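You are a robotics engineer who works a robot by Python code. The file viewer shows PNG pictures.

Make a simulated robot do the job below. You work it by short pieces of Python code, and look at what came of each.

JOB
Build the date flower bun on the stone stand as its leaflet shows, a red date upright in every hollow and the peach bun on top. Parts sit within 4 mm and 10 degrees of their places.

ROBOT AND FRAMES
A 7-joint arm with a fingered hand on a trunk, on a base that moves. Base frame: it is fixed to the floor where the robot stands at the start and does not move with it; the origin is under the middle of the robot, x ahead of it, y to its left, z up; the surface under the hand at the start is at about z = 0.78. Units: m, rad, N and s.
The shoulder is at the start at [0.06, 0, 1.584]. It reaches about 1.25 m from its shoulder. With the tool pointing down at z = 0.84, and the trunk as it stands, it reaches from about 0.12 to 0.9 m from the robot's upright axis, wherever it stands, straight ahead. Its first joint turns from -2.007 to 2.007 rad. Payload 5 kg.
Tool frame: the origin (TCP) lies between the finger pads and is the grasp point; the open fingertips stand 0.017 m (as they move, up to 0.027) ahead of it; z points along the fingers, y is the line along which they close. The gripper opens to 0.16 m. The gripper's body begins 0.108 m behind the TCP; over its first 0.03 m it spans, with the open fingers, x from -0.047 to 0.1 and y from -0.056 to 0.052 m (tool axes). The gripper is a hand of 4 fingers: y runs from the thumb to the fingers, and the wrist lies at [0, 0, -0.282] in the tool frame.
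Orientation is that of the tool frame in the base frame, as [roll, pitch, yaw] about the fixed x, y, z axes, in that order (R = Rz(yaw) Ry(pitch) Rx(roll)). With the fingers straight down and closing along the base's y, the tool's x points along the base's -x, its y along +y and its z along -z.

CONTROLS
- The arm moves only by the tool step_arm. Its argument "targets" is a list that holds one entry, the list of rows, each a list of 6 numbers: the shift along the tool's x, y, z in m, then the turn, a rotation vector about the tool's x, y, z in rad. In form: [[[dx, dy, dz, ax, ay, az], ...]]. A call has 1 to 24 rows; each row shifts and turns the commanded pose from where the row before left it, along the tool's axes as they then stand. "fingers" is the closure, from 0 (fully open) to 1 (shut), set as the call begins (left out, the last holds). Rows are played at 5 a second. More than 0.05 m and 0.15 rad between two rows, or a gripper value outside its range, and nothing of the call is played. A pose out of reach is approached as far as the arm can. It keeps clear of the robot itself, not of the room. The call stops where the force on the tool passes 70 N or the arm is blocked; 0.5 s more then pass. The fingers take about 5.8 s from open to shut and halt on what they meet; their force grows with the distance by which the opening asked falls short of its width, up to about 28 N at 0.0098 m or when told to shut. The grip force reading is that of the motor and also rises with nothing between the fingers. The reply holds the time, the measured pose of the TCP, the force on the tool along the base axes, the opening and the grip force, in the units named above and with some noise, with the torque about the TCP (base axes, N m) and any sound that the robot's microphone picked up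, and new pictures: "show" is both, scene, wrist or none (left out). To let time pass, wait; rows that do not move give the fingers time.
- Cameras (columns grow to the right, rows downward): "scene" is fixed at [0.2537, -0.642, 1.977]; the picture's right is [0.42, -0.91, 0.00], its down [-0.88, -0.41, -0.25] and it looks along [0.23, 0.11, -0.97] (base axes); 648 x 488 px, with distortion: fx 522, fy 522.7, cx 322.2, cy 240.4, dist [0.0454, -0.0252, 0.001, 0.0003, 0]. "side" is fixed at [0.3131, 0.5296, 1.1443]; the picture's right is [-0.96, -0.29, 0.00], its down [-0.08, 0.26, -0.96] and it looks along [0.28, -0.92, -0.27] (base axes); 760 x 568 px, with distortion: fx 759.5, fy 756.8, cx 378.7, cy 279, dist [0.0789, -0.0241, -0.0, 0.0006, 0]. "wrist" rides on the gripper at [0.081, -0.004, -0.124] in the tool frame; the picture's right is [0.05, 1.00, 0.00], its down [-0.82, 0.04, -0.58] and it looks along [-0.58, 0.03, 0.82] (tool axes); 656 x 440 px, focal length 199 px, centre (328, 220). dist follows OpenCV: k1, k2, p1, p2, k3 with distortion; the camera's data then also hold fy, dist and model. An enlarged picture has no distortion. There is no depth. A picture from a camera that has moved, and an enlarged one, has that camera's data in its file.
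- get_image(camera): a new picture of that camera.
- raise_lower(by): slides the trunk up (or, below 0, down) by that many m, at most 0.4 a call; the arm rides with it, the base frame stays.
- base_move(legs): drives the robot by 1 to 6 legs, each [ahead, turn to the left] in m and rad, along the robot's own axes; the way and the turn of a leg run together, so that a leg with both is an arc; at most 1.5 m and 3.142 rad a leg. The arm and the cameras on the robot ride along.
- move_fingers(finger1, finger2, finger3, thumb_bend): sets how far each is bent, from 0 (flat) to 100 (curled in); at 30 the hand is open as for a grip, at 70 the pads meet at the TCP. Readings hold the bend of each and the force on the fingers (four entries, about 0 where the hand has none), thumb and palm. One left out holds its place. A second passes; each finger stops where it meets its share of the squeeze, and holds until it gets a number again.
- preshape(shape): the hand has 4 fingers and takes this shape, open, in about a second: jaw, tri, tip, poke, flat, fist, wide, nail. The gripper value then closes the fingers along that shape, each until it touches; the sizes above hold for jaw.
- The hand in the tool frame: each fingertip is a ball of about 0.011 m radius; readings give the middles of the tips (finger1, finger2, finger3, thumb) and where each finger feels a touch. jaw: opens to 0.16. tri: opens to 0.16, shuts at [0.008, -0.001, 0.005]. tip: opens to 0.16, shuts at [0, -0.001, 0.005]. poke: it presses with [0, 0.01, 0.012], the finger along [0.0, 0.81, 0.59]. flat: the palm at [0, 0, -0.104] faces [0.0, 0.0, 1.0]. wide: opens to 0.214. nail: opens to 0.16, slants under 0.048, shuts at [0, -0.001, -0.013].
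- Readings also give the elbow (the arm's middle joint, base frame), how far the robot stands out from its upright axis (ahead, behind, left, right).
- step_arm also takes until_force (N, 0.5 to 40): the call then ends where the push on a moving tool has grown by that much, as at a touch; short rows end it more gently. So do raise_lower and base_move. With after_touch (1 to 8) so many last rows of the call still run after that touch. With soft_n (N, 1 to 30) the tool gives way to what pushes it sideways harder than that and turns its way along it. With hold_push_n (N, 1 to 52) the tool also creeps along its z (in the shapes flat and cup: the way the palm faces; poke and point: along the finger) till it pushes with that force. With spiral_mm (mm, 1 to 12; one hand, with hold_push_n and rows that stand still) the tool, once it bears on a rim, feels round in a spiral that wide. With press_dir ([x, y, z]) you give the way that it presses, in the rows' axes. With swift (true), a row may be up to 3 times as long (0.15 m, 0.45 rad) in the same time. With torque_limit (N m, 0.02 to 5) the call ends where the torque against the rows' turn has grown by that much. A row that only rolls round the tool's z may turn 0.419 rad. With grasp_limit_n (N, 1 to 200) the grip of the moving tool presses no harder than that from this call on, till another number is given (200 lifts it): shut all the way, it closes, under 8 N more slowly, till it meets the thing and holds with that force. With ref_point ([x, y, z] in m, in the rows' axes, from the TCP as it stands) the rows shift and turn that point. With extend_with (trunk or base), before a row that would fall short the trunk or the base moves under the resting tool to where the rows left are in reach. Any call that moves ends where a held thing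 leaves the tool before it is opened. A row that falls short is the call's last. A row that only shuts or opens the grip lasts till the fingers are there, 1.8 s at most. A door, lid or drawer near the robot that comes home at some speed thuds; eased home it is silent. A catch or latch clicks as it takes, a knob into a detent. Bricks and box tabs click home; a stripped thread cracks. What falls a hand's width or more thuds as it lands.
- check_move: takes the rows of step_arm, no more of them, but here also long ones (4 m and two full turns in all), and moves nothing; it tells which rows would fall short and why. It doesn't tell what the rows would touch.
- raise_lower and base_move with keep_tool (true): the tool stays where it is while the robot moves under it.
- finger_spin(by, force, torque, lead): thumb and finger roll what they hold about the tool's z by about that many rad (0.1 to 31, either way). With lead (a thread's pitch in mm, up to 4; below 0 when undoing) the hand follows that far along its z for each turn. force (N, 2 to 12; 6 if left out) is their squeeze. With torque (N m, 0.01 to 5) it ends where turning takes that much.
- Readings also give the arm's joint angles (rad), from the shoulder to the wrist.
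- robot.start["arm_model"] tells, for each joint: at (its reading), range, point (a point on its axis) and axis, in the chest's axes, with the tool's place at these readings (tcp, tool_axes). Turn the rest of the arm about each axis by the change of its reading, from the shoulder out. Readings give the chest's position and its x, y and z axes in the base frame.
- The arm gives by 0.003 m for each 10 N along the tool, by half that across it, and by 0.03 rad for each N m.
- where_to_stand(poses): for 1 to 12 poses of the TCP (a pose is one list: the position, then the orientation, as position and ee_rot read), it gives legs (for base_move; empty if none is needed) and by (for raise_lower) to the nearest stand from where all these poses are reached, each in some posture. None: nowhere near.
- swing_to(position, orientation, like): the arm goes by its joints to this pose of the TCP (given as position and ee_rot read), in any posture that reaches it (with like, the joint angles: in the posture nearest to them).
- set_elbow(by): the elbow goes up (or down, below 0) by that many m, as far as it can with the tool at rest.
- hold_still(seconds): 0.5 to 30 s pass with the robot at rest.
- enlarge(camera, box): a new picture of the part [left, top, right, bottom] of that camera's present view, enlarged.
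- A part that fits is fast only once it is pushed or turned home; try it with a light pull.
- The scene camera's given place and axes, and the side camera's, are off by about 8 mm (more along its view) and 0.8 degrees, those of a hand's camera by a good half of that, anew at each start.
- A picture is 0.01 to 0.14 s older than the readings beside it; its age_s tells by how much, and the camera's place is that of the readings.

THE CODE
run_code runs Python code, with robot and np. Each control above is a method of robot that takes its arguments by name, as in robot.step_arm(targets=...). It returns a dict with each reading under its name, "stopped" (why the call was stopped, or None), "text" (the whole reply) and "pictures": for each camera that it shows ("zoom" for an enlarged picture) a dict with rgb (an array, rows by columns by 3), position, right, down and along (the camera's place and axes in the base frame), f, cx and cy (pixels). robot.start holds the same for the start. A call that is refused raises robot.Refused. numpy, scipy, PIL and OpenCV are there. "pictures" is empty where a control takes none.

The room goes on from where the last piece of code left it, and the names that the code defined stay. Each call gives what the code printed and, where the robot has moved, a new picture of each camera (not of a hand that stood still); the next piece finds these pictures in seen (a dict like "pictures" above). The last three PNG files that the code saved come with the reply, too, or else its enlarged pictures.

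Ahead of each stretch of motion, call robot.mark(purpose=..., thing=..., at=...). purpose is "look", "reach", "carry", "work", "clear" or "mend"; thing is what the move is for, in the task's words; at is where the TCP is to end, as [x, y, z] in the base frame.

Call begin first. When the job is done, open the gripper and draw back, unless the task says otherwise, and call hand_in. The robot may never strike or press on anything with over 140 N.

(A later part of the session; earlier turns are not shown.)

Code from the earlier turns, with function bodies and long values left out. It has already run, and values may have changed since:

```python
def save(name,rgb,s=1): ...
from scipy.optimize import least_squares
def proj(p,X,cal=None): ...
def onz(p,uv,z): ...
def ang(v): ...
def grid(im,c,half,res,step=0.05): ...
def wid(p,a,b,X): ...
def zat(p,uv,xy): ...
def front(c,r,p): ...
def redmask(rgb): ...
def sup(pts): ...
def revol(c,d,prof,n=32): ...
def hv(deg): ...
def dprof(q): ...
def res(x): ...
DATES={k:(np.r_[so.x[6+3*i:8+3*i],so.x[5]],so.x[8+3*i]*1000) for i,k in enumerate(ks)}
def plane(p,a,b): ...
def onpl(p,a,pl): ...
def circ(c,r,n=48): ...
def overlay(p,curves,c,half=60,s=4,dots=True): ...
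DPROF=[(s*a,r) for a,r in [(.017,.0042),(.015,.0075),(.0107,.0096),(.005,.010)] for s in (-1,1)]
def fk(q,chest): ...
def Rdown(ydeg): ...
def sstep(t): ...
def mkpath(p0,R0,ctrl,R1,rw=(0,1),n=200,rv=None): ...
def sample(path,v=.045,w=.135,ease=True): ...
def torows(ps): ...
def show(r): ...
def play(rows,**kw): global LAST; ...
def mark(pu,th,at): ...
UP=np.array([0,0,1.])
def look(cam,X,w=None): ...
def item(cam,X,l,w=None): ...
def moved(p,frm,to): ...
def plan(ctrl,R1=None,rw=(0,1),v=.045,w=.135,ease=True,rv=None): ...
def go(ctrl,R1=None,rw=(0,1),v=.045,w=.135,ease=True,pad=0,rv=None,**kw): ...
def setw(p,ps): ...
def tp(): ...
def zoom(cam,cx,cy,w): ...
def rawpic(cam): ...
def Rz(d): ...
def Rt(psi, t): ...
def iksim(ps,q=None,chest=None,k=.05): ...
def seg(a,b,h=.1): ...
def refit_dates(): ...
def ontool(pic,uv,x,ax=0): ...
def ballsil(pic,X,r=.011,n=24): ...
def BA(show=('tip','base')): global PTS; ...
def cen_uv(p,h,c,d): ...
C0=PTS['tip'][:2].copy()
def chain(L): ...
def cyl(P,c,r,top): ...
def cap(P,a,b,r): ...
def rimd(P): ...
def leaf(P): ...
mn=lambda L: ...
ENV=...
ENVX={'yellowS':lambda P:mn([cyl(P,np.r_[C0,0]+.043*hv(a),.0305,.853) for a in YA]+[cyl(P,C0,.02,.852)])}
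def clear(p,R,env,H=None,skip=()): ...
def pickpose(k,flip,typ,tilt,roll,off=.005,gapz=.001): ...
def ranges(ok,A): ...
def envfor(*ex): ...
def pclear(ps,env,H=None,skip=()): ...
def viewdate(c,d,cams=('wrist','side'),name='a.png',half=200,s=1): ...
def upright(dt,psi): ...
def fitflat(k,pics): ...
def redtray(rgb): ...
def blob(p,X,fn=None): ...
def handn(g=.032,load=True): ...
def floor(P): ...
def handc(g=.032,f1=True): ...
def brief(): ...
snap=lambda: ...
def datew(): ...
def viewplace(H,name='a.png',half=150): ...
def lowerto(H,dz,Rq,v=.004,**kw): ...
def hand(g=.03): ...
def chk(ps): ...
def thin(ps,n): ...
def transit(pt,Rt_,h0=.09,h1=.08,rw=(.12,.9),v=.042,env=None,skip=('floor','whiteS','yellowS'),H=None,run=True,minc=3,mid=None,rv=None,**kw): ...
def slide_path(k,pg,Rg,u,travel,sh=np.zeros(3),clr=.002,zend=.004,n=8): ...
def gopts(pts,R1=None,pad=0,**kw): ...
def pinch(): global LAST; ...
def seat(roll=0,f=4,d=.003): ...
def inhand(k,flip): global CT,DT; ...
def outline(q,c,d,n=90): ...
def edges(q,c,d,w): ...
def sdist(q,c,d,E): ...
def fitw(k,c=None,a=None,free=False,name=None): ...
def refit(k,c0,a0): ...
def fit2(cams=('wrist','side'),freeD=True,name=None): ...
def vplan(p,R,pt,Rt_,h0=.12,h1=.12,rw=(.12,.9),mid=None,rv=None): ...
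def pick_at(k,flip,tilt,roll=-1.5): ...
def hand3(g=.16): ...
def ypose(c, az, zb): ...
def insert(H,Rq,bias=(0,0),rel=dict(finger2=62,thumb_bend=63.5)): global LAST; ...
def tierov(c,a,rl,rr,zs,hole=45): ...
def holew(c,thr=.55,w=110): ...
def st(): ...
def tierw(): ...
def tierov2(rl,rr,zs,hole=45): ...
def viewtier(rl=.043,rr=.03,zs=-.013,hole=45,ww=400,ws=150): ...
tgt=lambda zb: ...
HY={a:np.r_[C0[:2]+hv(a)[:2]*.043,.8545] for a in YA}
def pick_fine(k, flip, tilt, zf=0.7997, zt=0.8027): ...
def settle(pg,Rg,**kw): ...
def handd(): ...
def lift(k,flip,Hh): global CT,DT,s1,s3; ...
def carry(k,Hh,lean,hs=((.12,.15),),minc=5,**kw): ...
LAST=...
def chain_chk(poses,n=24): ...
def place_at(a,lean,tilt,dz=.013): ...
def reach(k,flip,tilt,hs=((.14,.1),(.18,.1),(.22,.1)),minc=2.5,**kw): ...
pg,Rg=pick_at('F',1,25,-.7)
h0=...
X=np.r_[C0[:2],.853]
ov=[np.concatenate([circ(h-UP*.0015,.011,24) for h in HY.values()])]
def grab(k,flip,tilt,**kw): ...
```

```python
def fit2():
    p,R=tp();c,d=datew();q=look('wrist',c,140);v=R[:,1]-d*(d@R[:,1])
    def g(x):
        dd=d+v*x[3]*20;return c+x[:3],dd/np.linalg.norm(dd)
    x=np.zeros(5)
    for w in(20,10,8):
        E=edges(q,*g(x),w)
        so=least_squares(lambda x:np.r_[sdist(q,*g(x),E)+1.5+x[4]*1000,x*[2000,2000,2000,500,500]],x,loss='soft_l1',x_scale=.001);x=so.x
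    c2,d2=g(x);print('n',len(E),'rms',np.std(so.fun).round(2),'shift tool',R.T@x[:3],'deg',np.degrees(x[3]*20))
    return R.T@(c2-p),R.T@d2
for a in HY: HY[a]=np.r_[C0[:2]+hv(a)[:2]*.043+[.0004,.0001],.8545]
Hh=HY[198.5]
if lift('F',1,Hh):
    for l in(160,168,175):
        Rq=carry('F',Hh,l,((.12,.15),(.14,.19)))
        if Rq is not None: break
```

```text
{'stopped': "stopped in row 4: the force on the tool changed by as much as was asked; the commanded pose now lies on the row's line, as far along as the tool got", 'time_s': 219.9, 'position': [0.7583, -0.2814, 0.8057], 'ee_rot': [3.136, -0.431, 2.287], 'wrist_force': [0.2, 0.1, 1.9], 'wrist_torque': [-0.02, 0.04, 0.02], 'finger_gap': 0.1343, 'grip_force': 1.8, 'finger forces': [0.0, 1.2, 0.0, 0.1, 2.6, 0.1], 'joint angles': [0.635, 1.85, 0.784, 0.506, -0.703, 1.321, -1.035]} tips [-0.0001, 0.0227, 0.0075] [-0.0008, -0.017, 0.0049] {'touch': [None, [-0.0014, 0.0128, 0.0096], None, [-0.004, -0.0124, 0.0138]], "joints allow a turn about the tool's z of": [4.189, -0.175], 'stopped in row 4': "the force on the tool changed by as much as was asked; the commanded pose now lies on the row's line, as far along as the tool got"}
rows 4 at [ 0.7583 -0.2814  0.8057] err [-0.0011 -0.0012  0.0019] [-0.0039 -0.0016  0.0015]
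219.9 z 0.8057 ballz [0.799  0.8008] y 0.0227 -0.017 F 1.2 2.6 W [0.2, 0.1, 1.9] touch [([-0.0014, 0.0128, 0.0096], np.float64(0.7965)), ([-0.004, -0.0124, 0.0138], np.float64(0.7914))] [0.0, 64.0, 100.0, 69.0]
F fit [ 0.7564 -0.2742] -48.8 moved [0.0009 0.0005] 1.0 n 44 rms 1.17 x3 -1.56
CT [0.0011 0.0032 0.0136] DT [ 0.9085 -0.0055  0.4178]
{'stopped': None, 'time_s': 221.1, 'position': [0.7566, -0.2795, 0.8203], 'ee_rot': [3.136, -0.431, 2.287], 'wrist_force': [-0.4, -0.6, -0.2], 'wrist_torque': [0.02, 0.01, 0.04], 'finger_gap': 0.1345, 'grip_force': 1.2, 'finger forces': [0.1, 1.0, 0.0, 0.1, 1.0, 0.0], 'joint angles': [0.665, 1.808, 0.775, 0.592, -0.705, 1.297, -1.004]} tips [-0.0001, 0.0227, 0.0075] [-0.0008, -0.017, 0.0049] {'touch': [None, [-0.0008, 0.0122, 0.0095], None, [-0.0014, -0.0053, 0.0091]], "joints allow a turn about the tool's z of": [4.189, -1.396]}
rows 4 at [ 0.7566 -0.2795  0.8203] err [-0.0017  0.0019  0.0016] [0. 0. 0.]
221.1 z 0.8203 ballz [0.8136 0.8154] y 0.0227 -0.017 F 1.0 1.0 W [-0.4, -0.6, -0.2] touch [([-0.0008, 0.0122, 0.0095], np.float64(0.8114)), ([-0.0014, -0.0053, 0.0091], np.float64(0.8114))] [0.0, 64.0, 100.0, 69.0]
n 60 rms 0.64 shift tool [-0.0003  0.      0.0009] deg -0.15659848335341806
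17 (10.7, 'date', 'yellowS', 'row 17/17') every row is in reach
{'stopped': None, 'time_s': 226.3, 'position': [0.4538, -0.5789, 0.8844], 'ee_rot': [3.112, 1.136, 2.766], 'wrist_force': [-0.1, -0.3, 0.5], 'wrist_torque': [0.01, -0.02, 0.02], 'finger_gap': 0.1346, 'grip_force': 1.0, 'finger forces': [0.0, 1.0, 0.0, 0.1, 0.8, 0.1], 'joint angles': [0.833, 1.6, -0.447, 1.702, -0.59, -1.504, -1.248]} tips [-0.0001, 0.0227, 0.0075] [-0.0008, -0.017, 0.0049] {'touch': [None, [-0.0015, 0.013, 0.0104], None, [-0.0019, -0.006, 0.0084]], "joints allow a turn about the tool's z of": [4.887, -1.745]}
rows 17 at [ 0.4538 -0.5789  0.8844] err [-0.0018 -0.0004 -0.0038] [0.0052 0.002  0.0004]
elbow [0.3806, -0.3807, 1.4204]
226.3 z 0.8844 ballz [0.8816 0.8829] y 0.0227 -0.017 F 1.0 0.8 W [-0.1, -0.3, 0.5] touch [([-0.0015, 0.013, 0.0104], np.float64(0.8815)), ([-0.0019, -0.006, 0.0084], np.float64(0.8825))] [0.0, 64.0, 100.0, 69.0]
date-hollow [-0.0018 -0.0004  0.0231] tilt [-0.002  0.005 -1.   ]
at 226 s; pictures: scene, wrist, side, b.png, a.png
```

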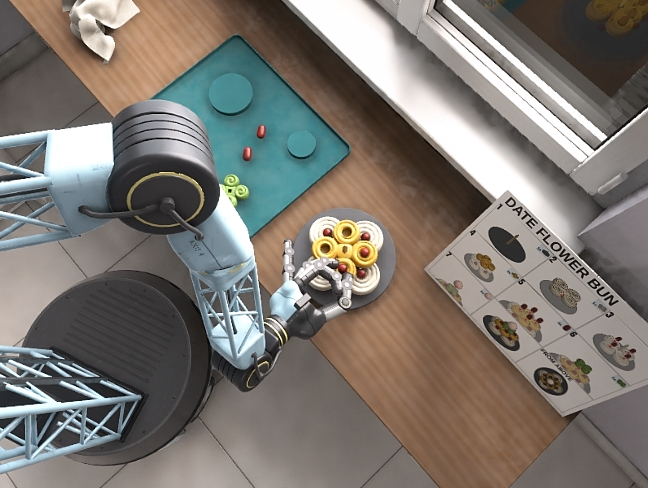

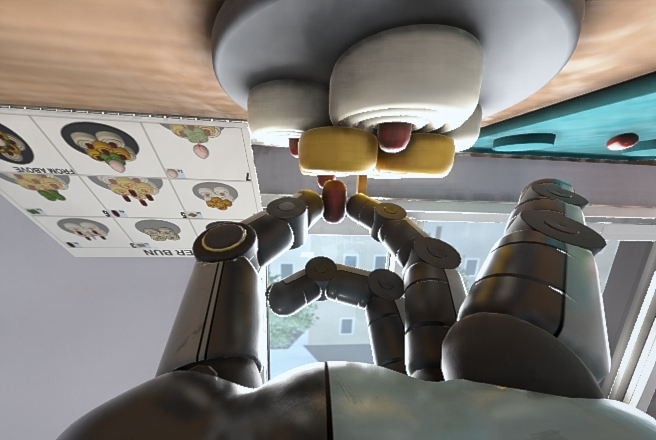

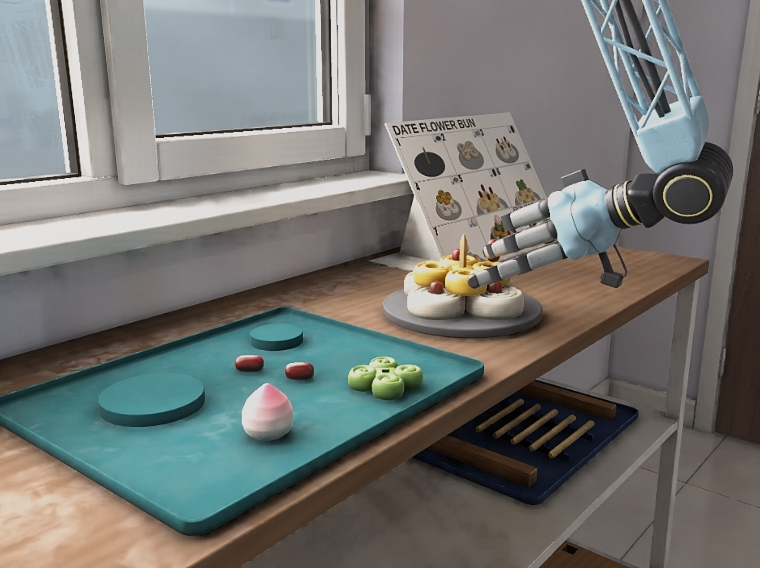

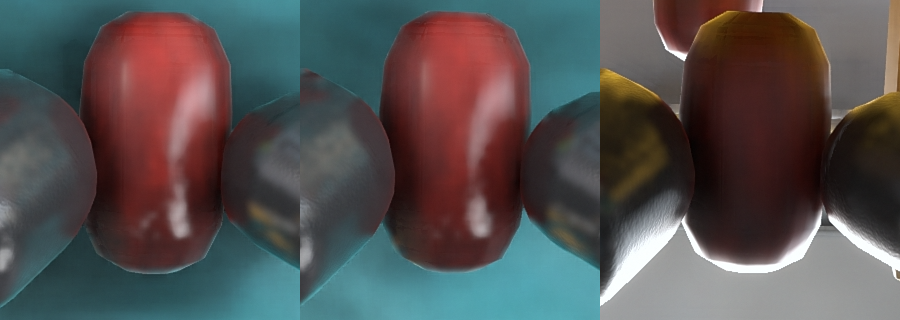

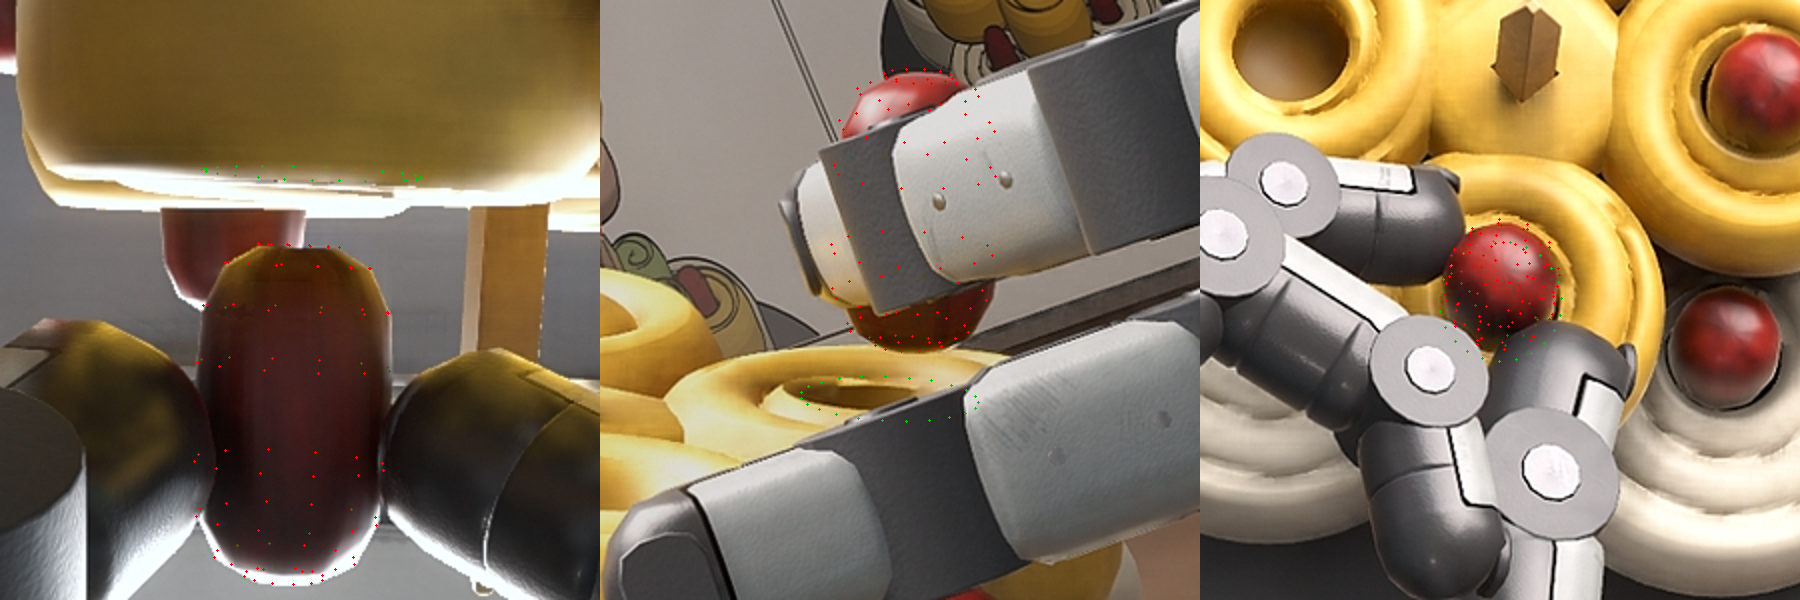

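```python
print(insert(Hh,Rq,rel=dict(finger2=62.5,thumb_bend=64.5)))
```

```text
{'stopped': None, 'time_s': 227.4, 'position': [0.4565, -0.5811, 0.8825], 'ee_rot': [3.113, 1.135, 2.765], 'wrist_force': [0.2, 0.5, -0.4], 'wrist_torque': [0.01, 0.03, 0.03], 'finger_gap': 0.1346, 'grip_force': 0.9, 'finger forces': [0.1, 1.0, 0.1, 0.0, 0.9, 0.1], 'joint angles': [0.831, 1.604, -0.443, 1.696, -0.586, -1.499, -1.248]} tips [-0.0001, 0.0227, 0.0075] [-0.0008, -0.017, 0.0049] {'touch': [None, [-0.0012, 0.0134, 0.0101], None, [-0.0024, -0.0056, 0.0092]], "joints allow a turn about the tool's z of": [4.887, -1.745]}
err [ 0.0016 -0.0024  0.0027]
mouth [ 0.0009 -0.0026] 0.021205949880221286 dz 0.011569620696395295
date-hollow [ 0.0009 -0.0026  0.0212] tilt [-0.003  0.005 -1.   ]
False
at 227 s; pictures: scene, wrist, side, a.png
```

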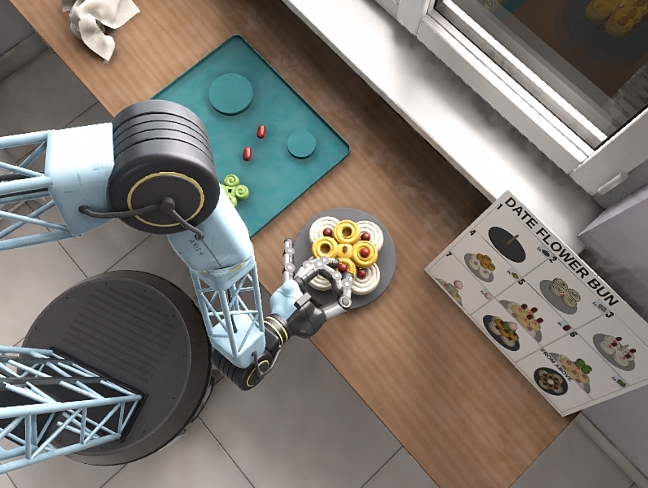

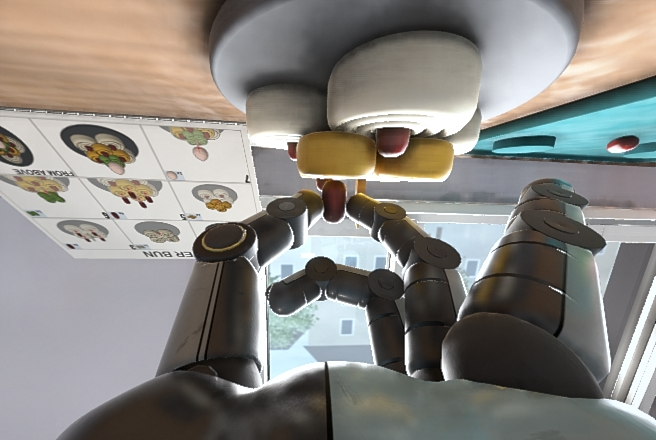

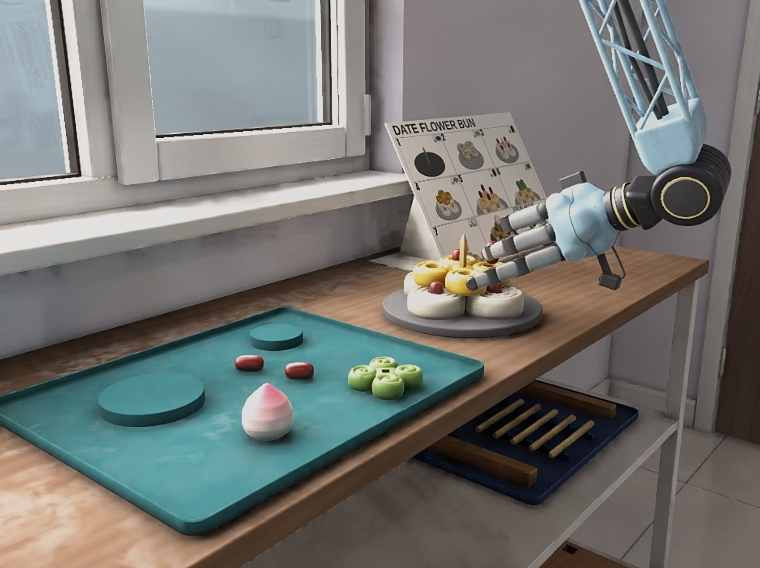

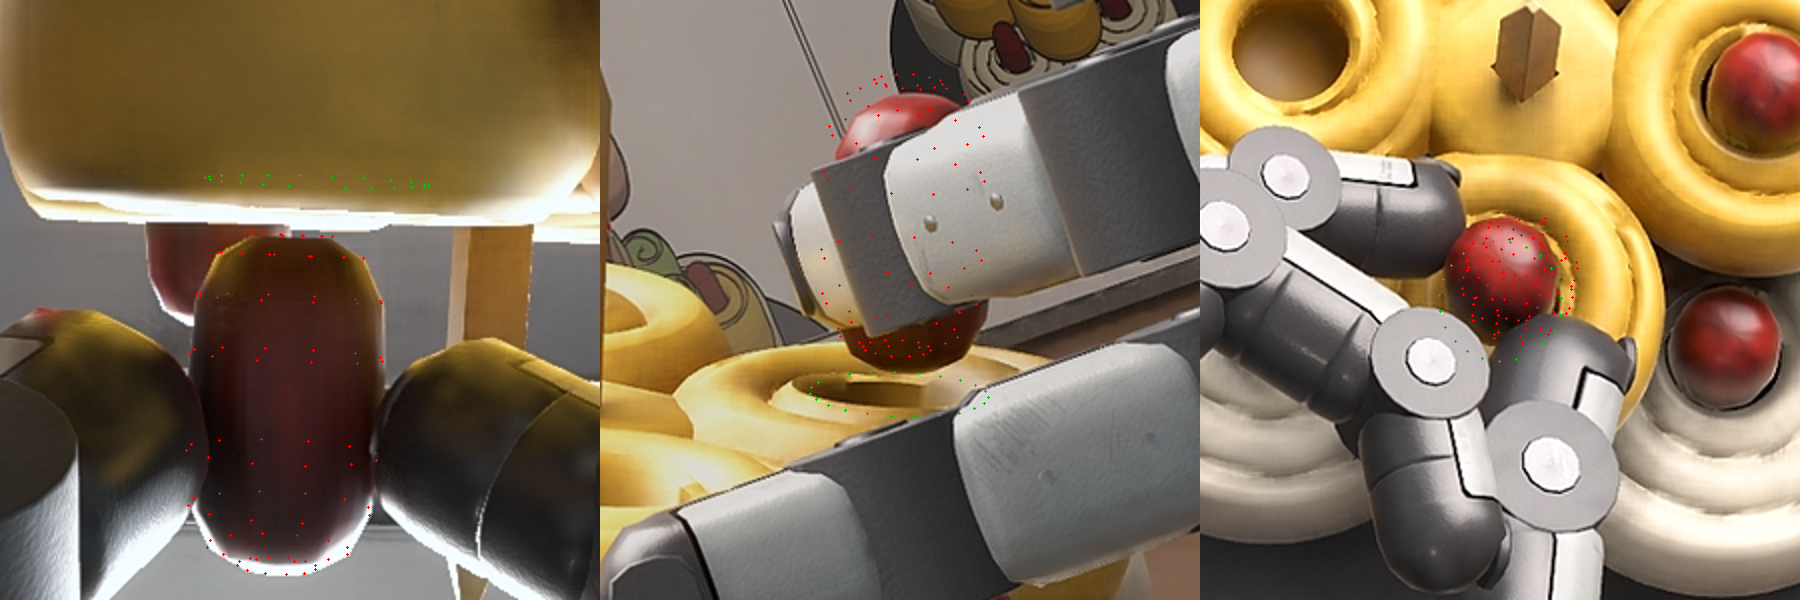

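```python
p,R=tp();gopts([p+np.array([.0004,0,-.0068])*s for s in(.3,.7,1)]);brief();viewplace(Hh)
```

```text
{'stopped': None, 'time_s': 228.3, 'position': [0.4564, -0.5811, 0.8757], 'ee_rot': [3.113, 1.137, 2.765], 'wrist_force': [0.1, -0.1, -0.4], 'wrist_torque': [0.01, 0.0, 0.01], 'finger_gap': 0.1346, 'grip_force': 1.1, 'finger forces': [0.0, 0.8, 0.1, 0.0, 0.9, 0.0], 'joint angles': [0.834, 1.616, -0.442, 1.679, -0.583, -1.494, -1.248]} tips [-0.0001, 0.0227, 0.0075] [-0.0008, -0.017, 0.0049] {'touch': [None, [-0.0009, 0.0134, 0.0102], None, [-0.0021, -0.0056, 0.0089]], "joints allow a turn about the tool's z of": [4.887, -1.745]}
err [-0.0005  0.      0.    ]
228.3 z 0.8757 ballz [0.8729 0.8742] y 0.0227 -0.017 F 0.8 0.9 W [0.1, -0.1, -0.4] touch [([-0.0009, 0.0134, 0.0102], np.float64(0.8724)), ([-0.0021, -0.0056, 0.0089], np.float64(0.8738))] [0.0, 64.0, 100.0, 69.0]
date-hollow [ 0.0008 -0.0026  0.0144] tilt [-0.001  0.004 -1.   ]
at 228 s; pictures: scene, wrist, side, a.png
```

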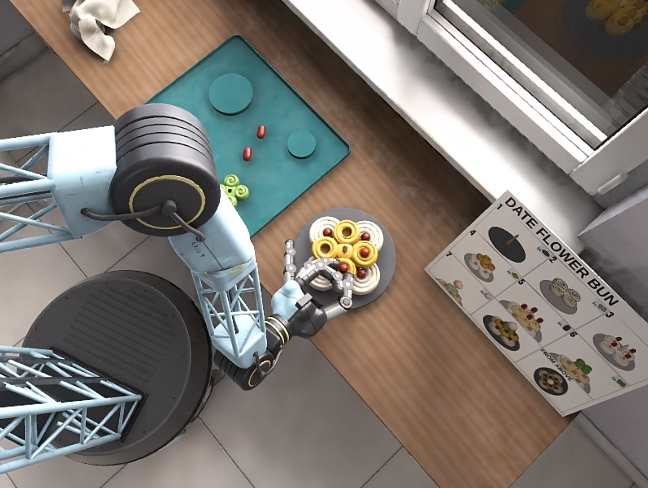

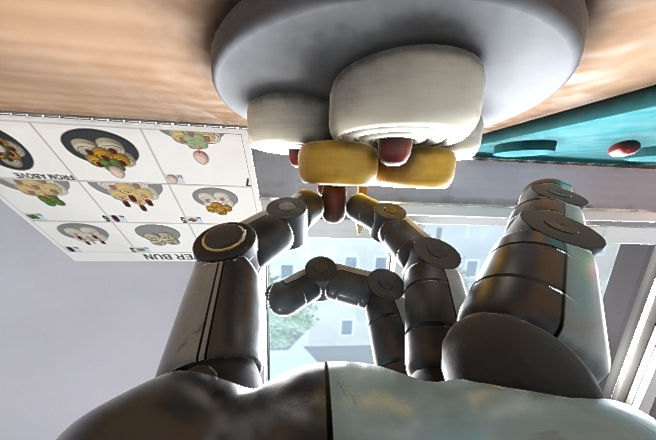

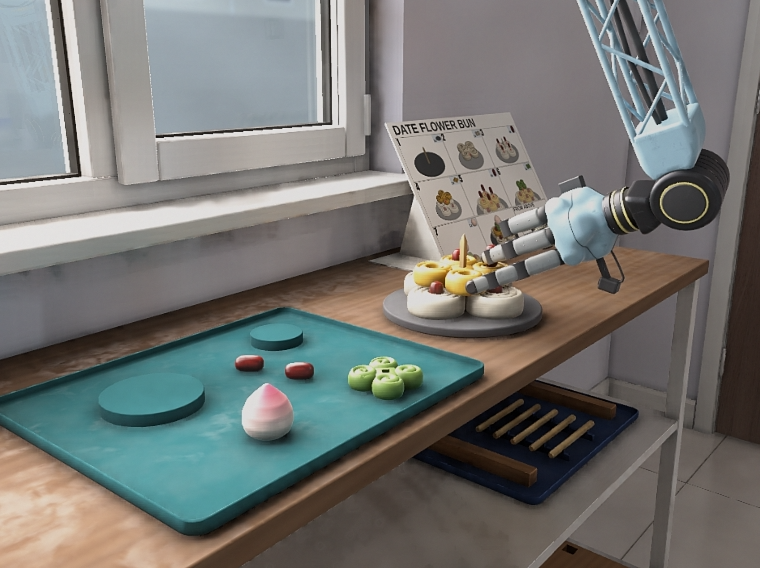

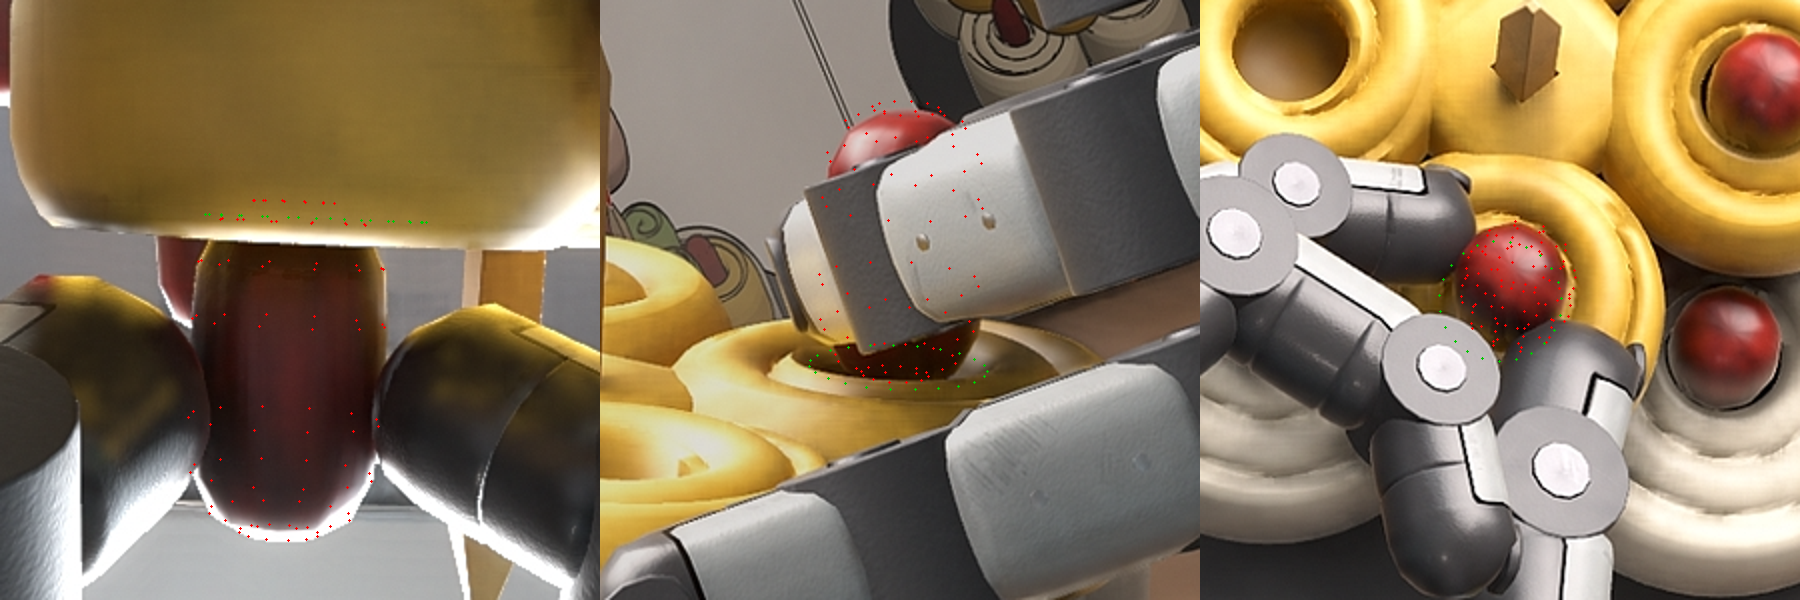

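```python
def dscene(Hh):
    c,d=datew();q=look('scene',c,108);b=blob(q,c,lambda a:(a[...,0].astype(float)>1.9*a[...,1])&(a[...,2]>.55*a[...,1]));m=proj(q,revol(c,d,DPROF,24))
    du=np.array([(b[:,0].max()+b[:,0].min()-m[:,0].max()-m[:,0].min())/2,b[:,1].min()-1-m[:,1].min()]);x=onz(q,proj(q,np.array([c]))[0]+du,c[2]);print('seen off',(x-Hh)[:2],'w',np.ptp(b[:,0]),np.ptp(m[:,0]).round(1));return (x-Hh)[:2]
dscene(Hh)
p,R=tp();gopts([p+[0,.0013,-.0018]]);brief();e=dscene(Hh);viewplace(Hh,'b.png')
if np.linalg.norm(e)<.0017 and max(LAST['finger forces'])<1.6:
    mark('clear','red date',tp()[0]+UP*.06)
    LAST=robot.move_fingers(finger2=62.5,thumb_bend=64.5);brief();viewplace(Hh)
```

```text
seen off [-0.0007 -0.0015] w 55.0 57.1
{'stopped': None, 'time_s': 228.9, 'position': [0.4564, -0.5802, 0.8746], 'ee_rot': [3.115, 1.133, 2.766], 'wrist_force': [0.1, 0.4, -0.1], 'wrist_torque': [0.06, -0.03, 0.01], 'finger_gap': 0.1346, 'grip_force': 0.3, 'finger forces': [0.1, 1.0, 0.0, 0.0, 0.9, 0.0], 'joint angles': [0.834, 1.618, -0.44, 1.679, -0.581, -1.496, -1.25]} tips [-0.0001, 0.0227, 0.0075] [-0.0008, -0.017, 0.0049] {'touch': [None, [-0.0012, 0.0129, 0.0103], None, [-0.0024, -0.0061, 0.0099]], "joints allow a turn about the tool's z of": [4.887, -1.745]}
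err [ 0.     -0.0004  0.0007]
228.9 z 0.8746 ballz [0.8718 0.8731] y 0.0227 -0.017 F 1.0 0.9 W [0.1, 0.4, -0.1] touch [([-0.0012, 0.0129, 0.0103], np.float64(0.8715)), ([-0.0024, -0.0061, 0.0099], np.float64(0.8725))] [0.0, 64.0, 100.0, 69.0]
seen off [-0.0014 -0.0004] w 54.0 57.0
date-hollow [ 0.0008 -0.0017  0.0133] tilt [-0.005  0.005 -1.   ]
229.8 z 0.8746 ballz [0.8713 0.8725] y 0.0237 -0.0183 F 0.1 0.0 W [0.07, 0.17, 0.01] touch [None, None] [0.0, 63.0, 100.0, 68.0]
date-hollow [ 0.0008 -0.0017  0.0133] tilt [-0.005  0.005 -1.   ]
at 230 s; pictures: scene, wrist, side, b.png, a.png
```

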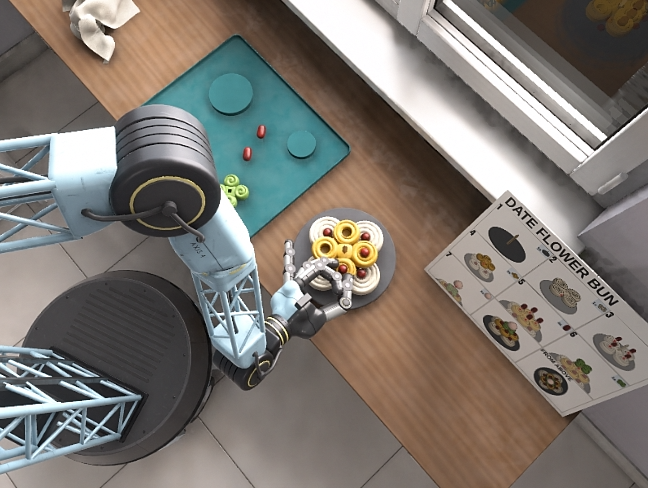

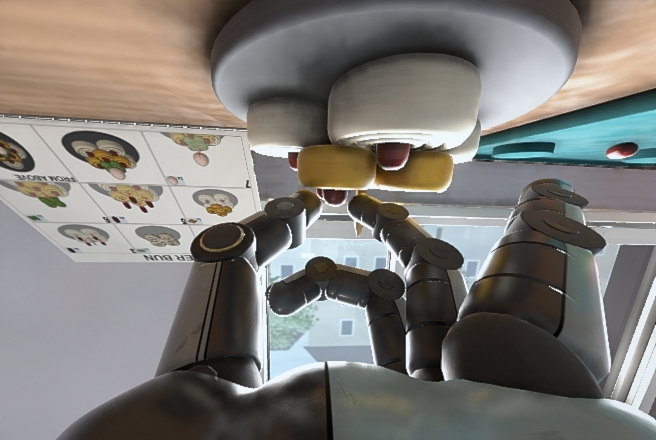

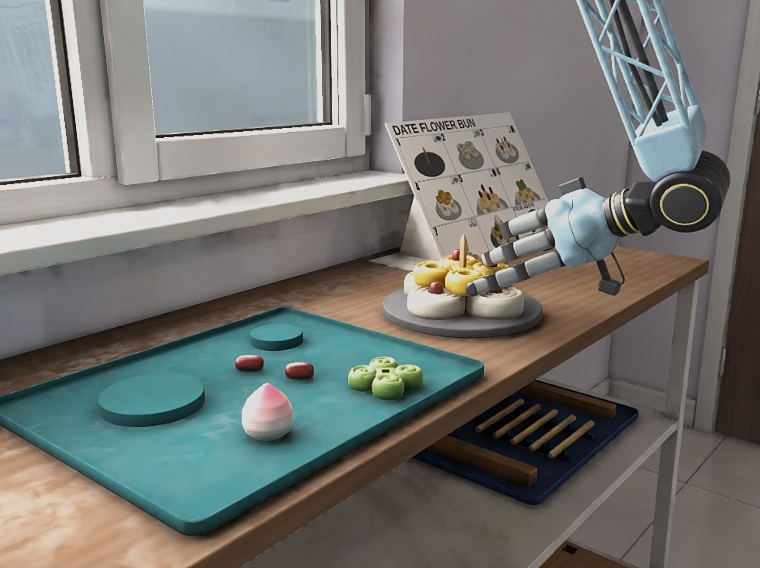

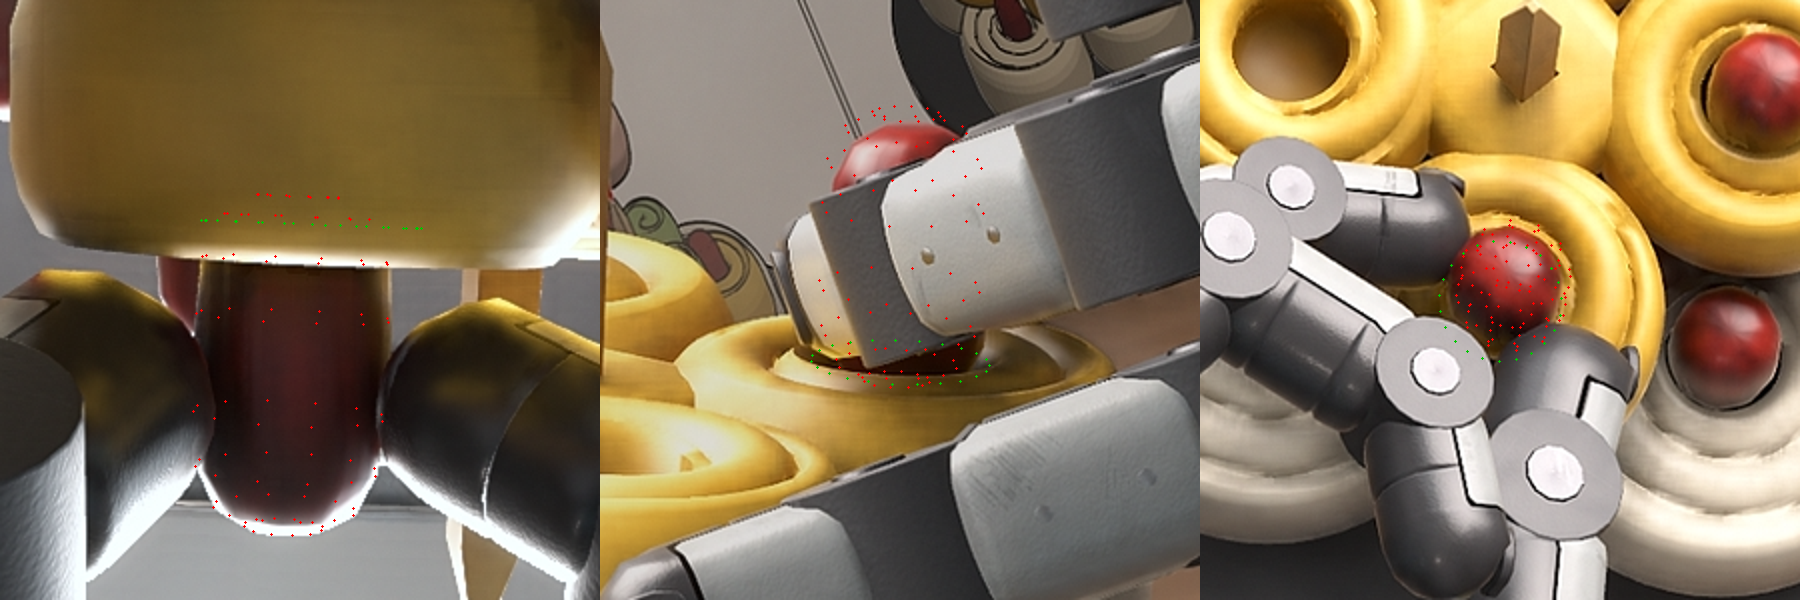

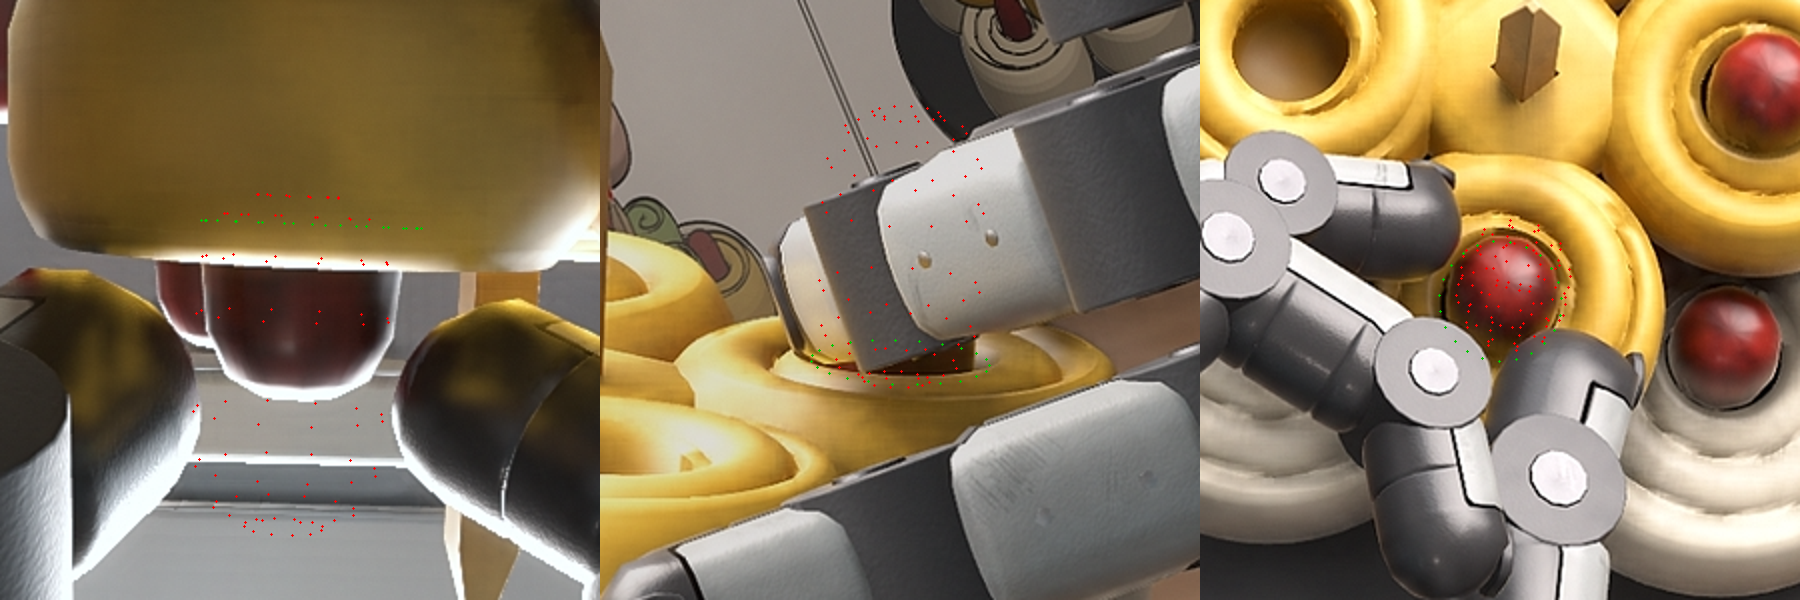

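```python
DATES.pop('F');ENV.pop('dF');ENV['y198']=ENVX['y198']
def cc(poses):
    r,t=chain_chk(poses);return sum(r),r,t[:110]
for k,f,t in(('D',1,31),('D',0,31),('E',1,27)):
    for a,l in((108.5,90),(108.5,120),(108.5,150),(18.5,65)):
        print(k,f,t,a,l,cc([pick_at(k,f,t),place_at(a,l,t)]),round(clear(*place_at(a,l,t),ENV,hand(.028),('yellowS',))[0],4))
```

```text
D 1 31 108.5 90 (41, [19, 22], 'every row is in reach') 0.0177
D 1 31 108.5 120 (39, [19, 20], 'every row is in reach') 0.0166
D 1 31 108.5 150 (37, [19, 18], 'every row is in reach') 0.0103
D 1 31 18.5 65 (43, [19, 24], 'every row is in reach') 0.0119
D 0 31 108.5 90 (45, [25, 20], 'every row is in reach') 0.0177
D 0 31 108.5 120 (47, [25, 22], 'every row is in reach') 0.0166
D 0 31 108.5 150 (49, [25, 24], 'every row is in reach') 0.0103
D 0 31 18.5 65 (43, [25, 18], 'every row is in reach') 0.0119
E 1 27 108.5 90 (40, [18, 22], 'every row is in reach') 0.0166
E 1 27 108.5 120 (38, [18, 20], 'every row is in reach') 0.0166
E 1 27 108.5 150 (36, [18, 18], 'every row is in reach') 0.0102
E 1 27 18.5 65 (42, [18, 24], 'every row is in reach') 0.0102
at 230 s; pictures: scene, wrist, side
```

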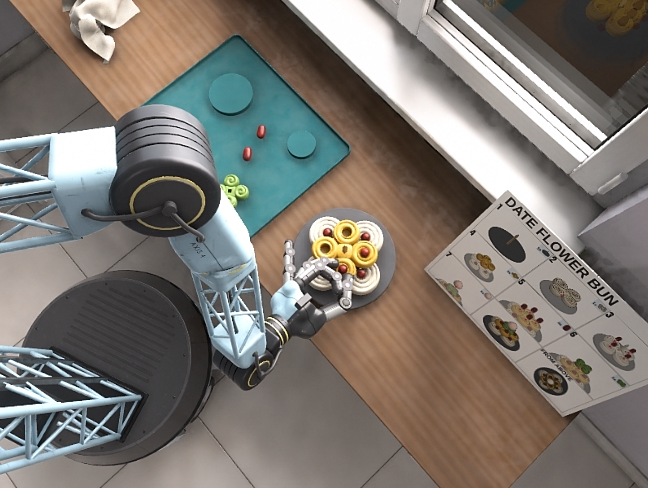

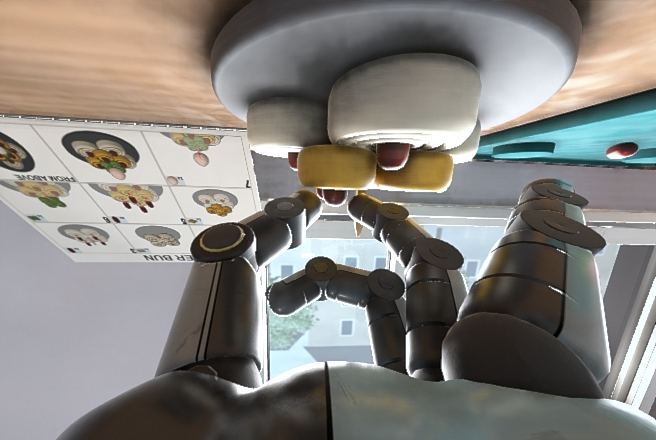

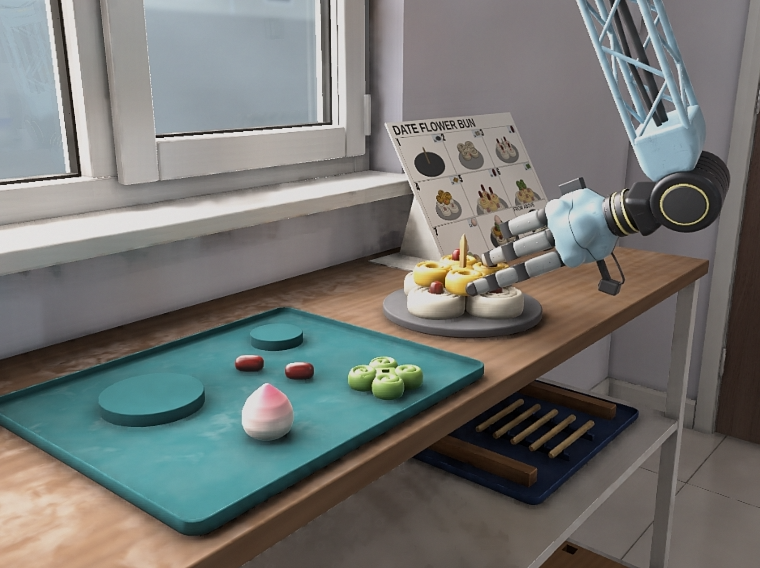

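```python
r=cc([pick_at('D',1,31),place_at(108.5,115,31),pick_at('E',0,33),place_at(18.5,55,33)]);print(r)
if r[2].startswith('every'):
    pg,Rg=pick_at('D',1,31,-.7)
    for h0 in(.14,.18):
        ps=vplan(*tp(),pg+UP*.022,Rg,h0,.1);print(h0,pclear(ps,{'s':ENV['skewer']},hand(.03)),pclear(ps,envfor('y198','skewer'),hand(.03),('floor','yellowS')))
    h0=next(h for h in(.14,.18,.22) if pclear(vplan(*tp(),pg+UP*.022,Rg,h,.1),envfor('y198'),hand(.03),('floor','yellowS'))[0]>7)
    reach('D',1,31,((h0,.1),),minc=1.5)
```

```text
(79, [19, 20, 22, 18], 'every row is in reach')
0.14 (19.1, 'f2t', 's', 'row 2/18') (16.4, 'f2', 'yellowS', 'row 1/18')
0.18 (19.6, 'f2t', 's', 'row 2/18') (16.5, 'f2', 'yellowS', 'row 1/18')
18 (4.3, 'f2t', 'y198', 'row 1/18') every row is in reach
{'stopped': None, 'time_s': 234.4, 'position': [0.6513, -0.2429, 0.8289], 'ee_rot': [-3.116, -0.542, -2.828], 'wrist_force': [0.0, 0.3, 0.3], 'wrist_torque': [-0.04, 0.02, 0.03], 'finger_gap': 0.1427, 'grip_force': 0.1, 'finger forces': [0.0, 0.0, 0.0, 0.1, 0.1, 0.1], 'joint angles': [-0.188, 1.707, -0.813, 1.154, -2.379, -1.072, 0.672]} tips [-0.0001, 0.0282, 0.009] [0.0001, -0.0249, 0.0041] {"joints allow a turn about the tool's z of": [2.443, -3.84]}
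rows 18 at [ 0.6513 -0.2429  0.8289] err [ 0.0031  0.0041 -0.0004] [-0.0095 -0.0021 -0.0036]
elbow [0.546, 0.0608, 1.3751]
234.4 z 0.8289 ballz [0.8205 0.826 ] y 0.0282 -0.0249 F 0.0 0.1 W [0.0, 0.3, 0.3] touch [None, None] [0.0, 61.0, 100.0, 64.0]
D fit [ 0.6439 -0.2483] 18.5 moved [0.0001 0.    ] -0.4 n 90 rms 0.66 x3 -0.39
(array([ 0.6439, -0.2483,  0.7943]), np.float64(18.521860037668137))
at 234 s; pictures: scene, wrist, side, a.png
```

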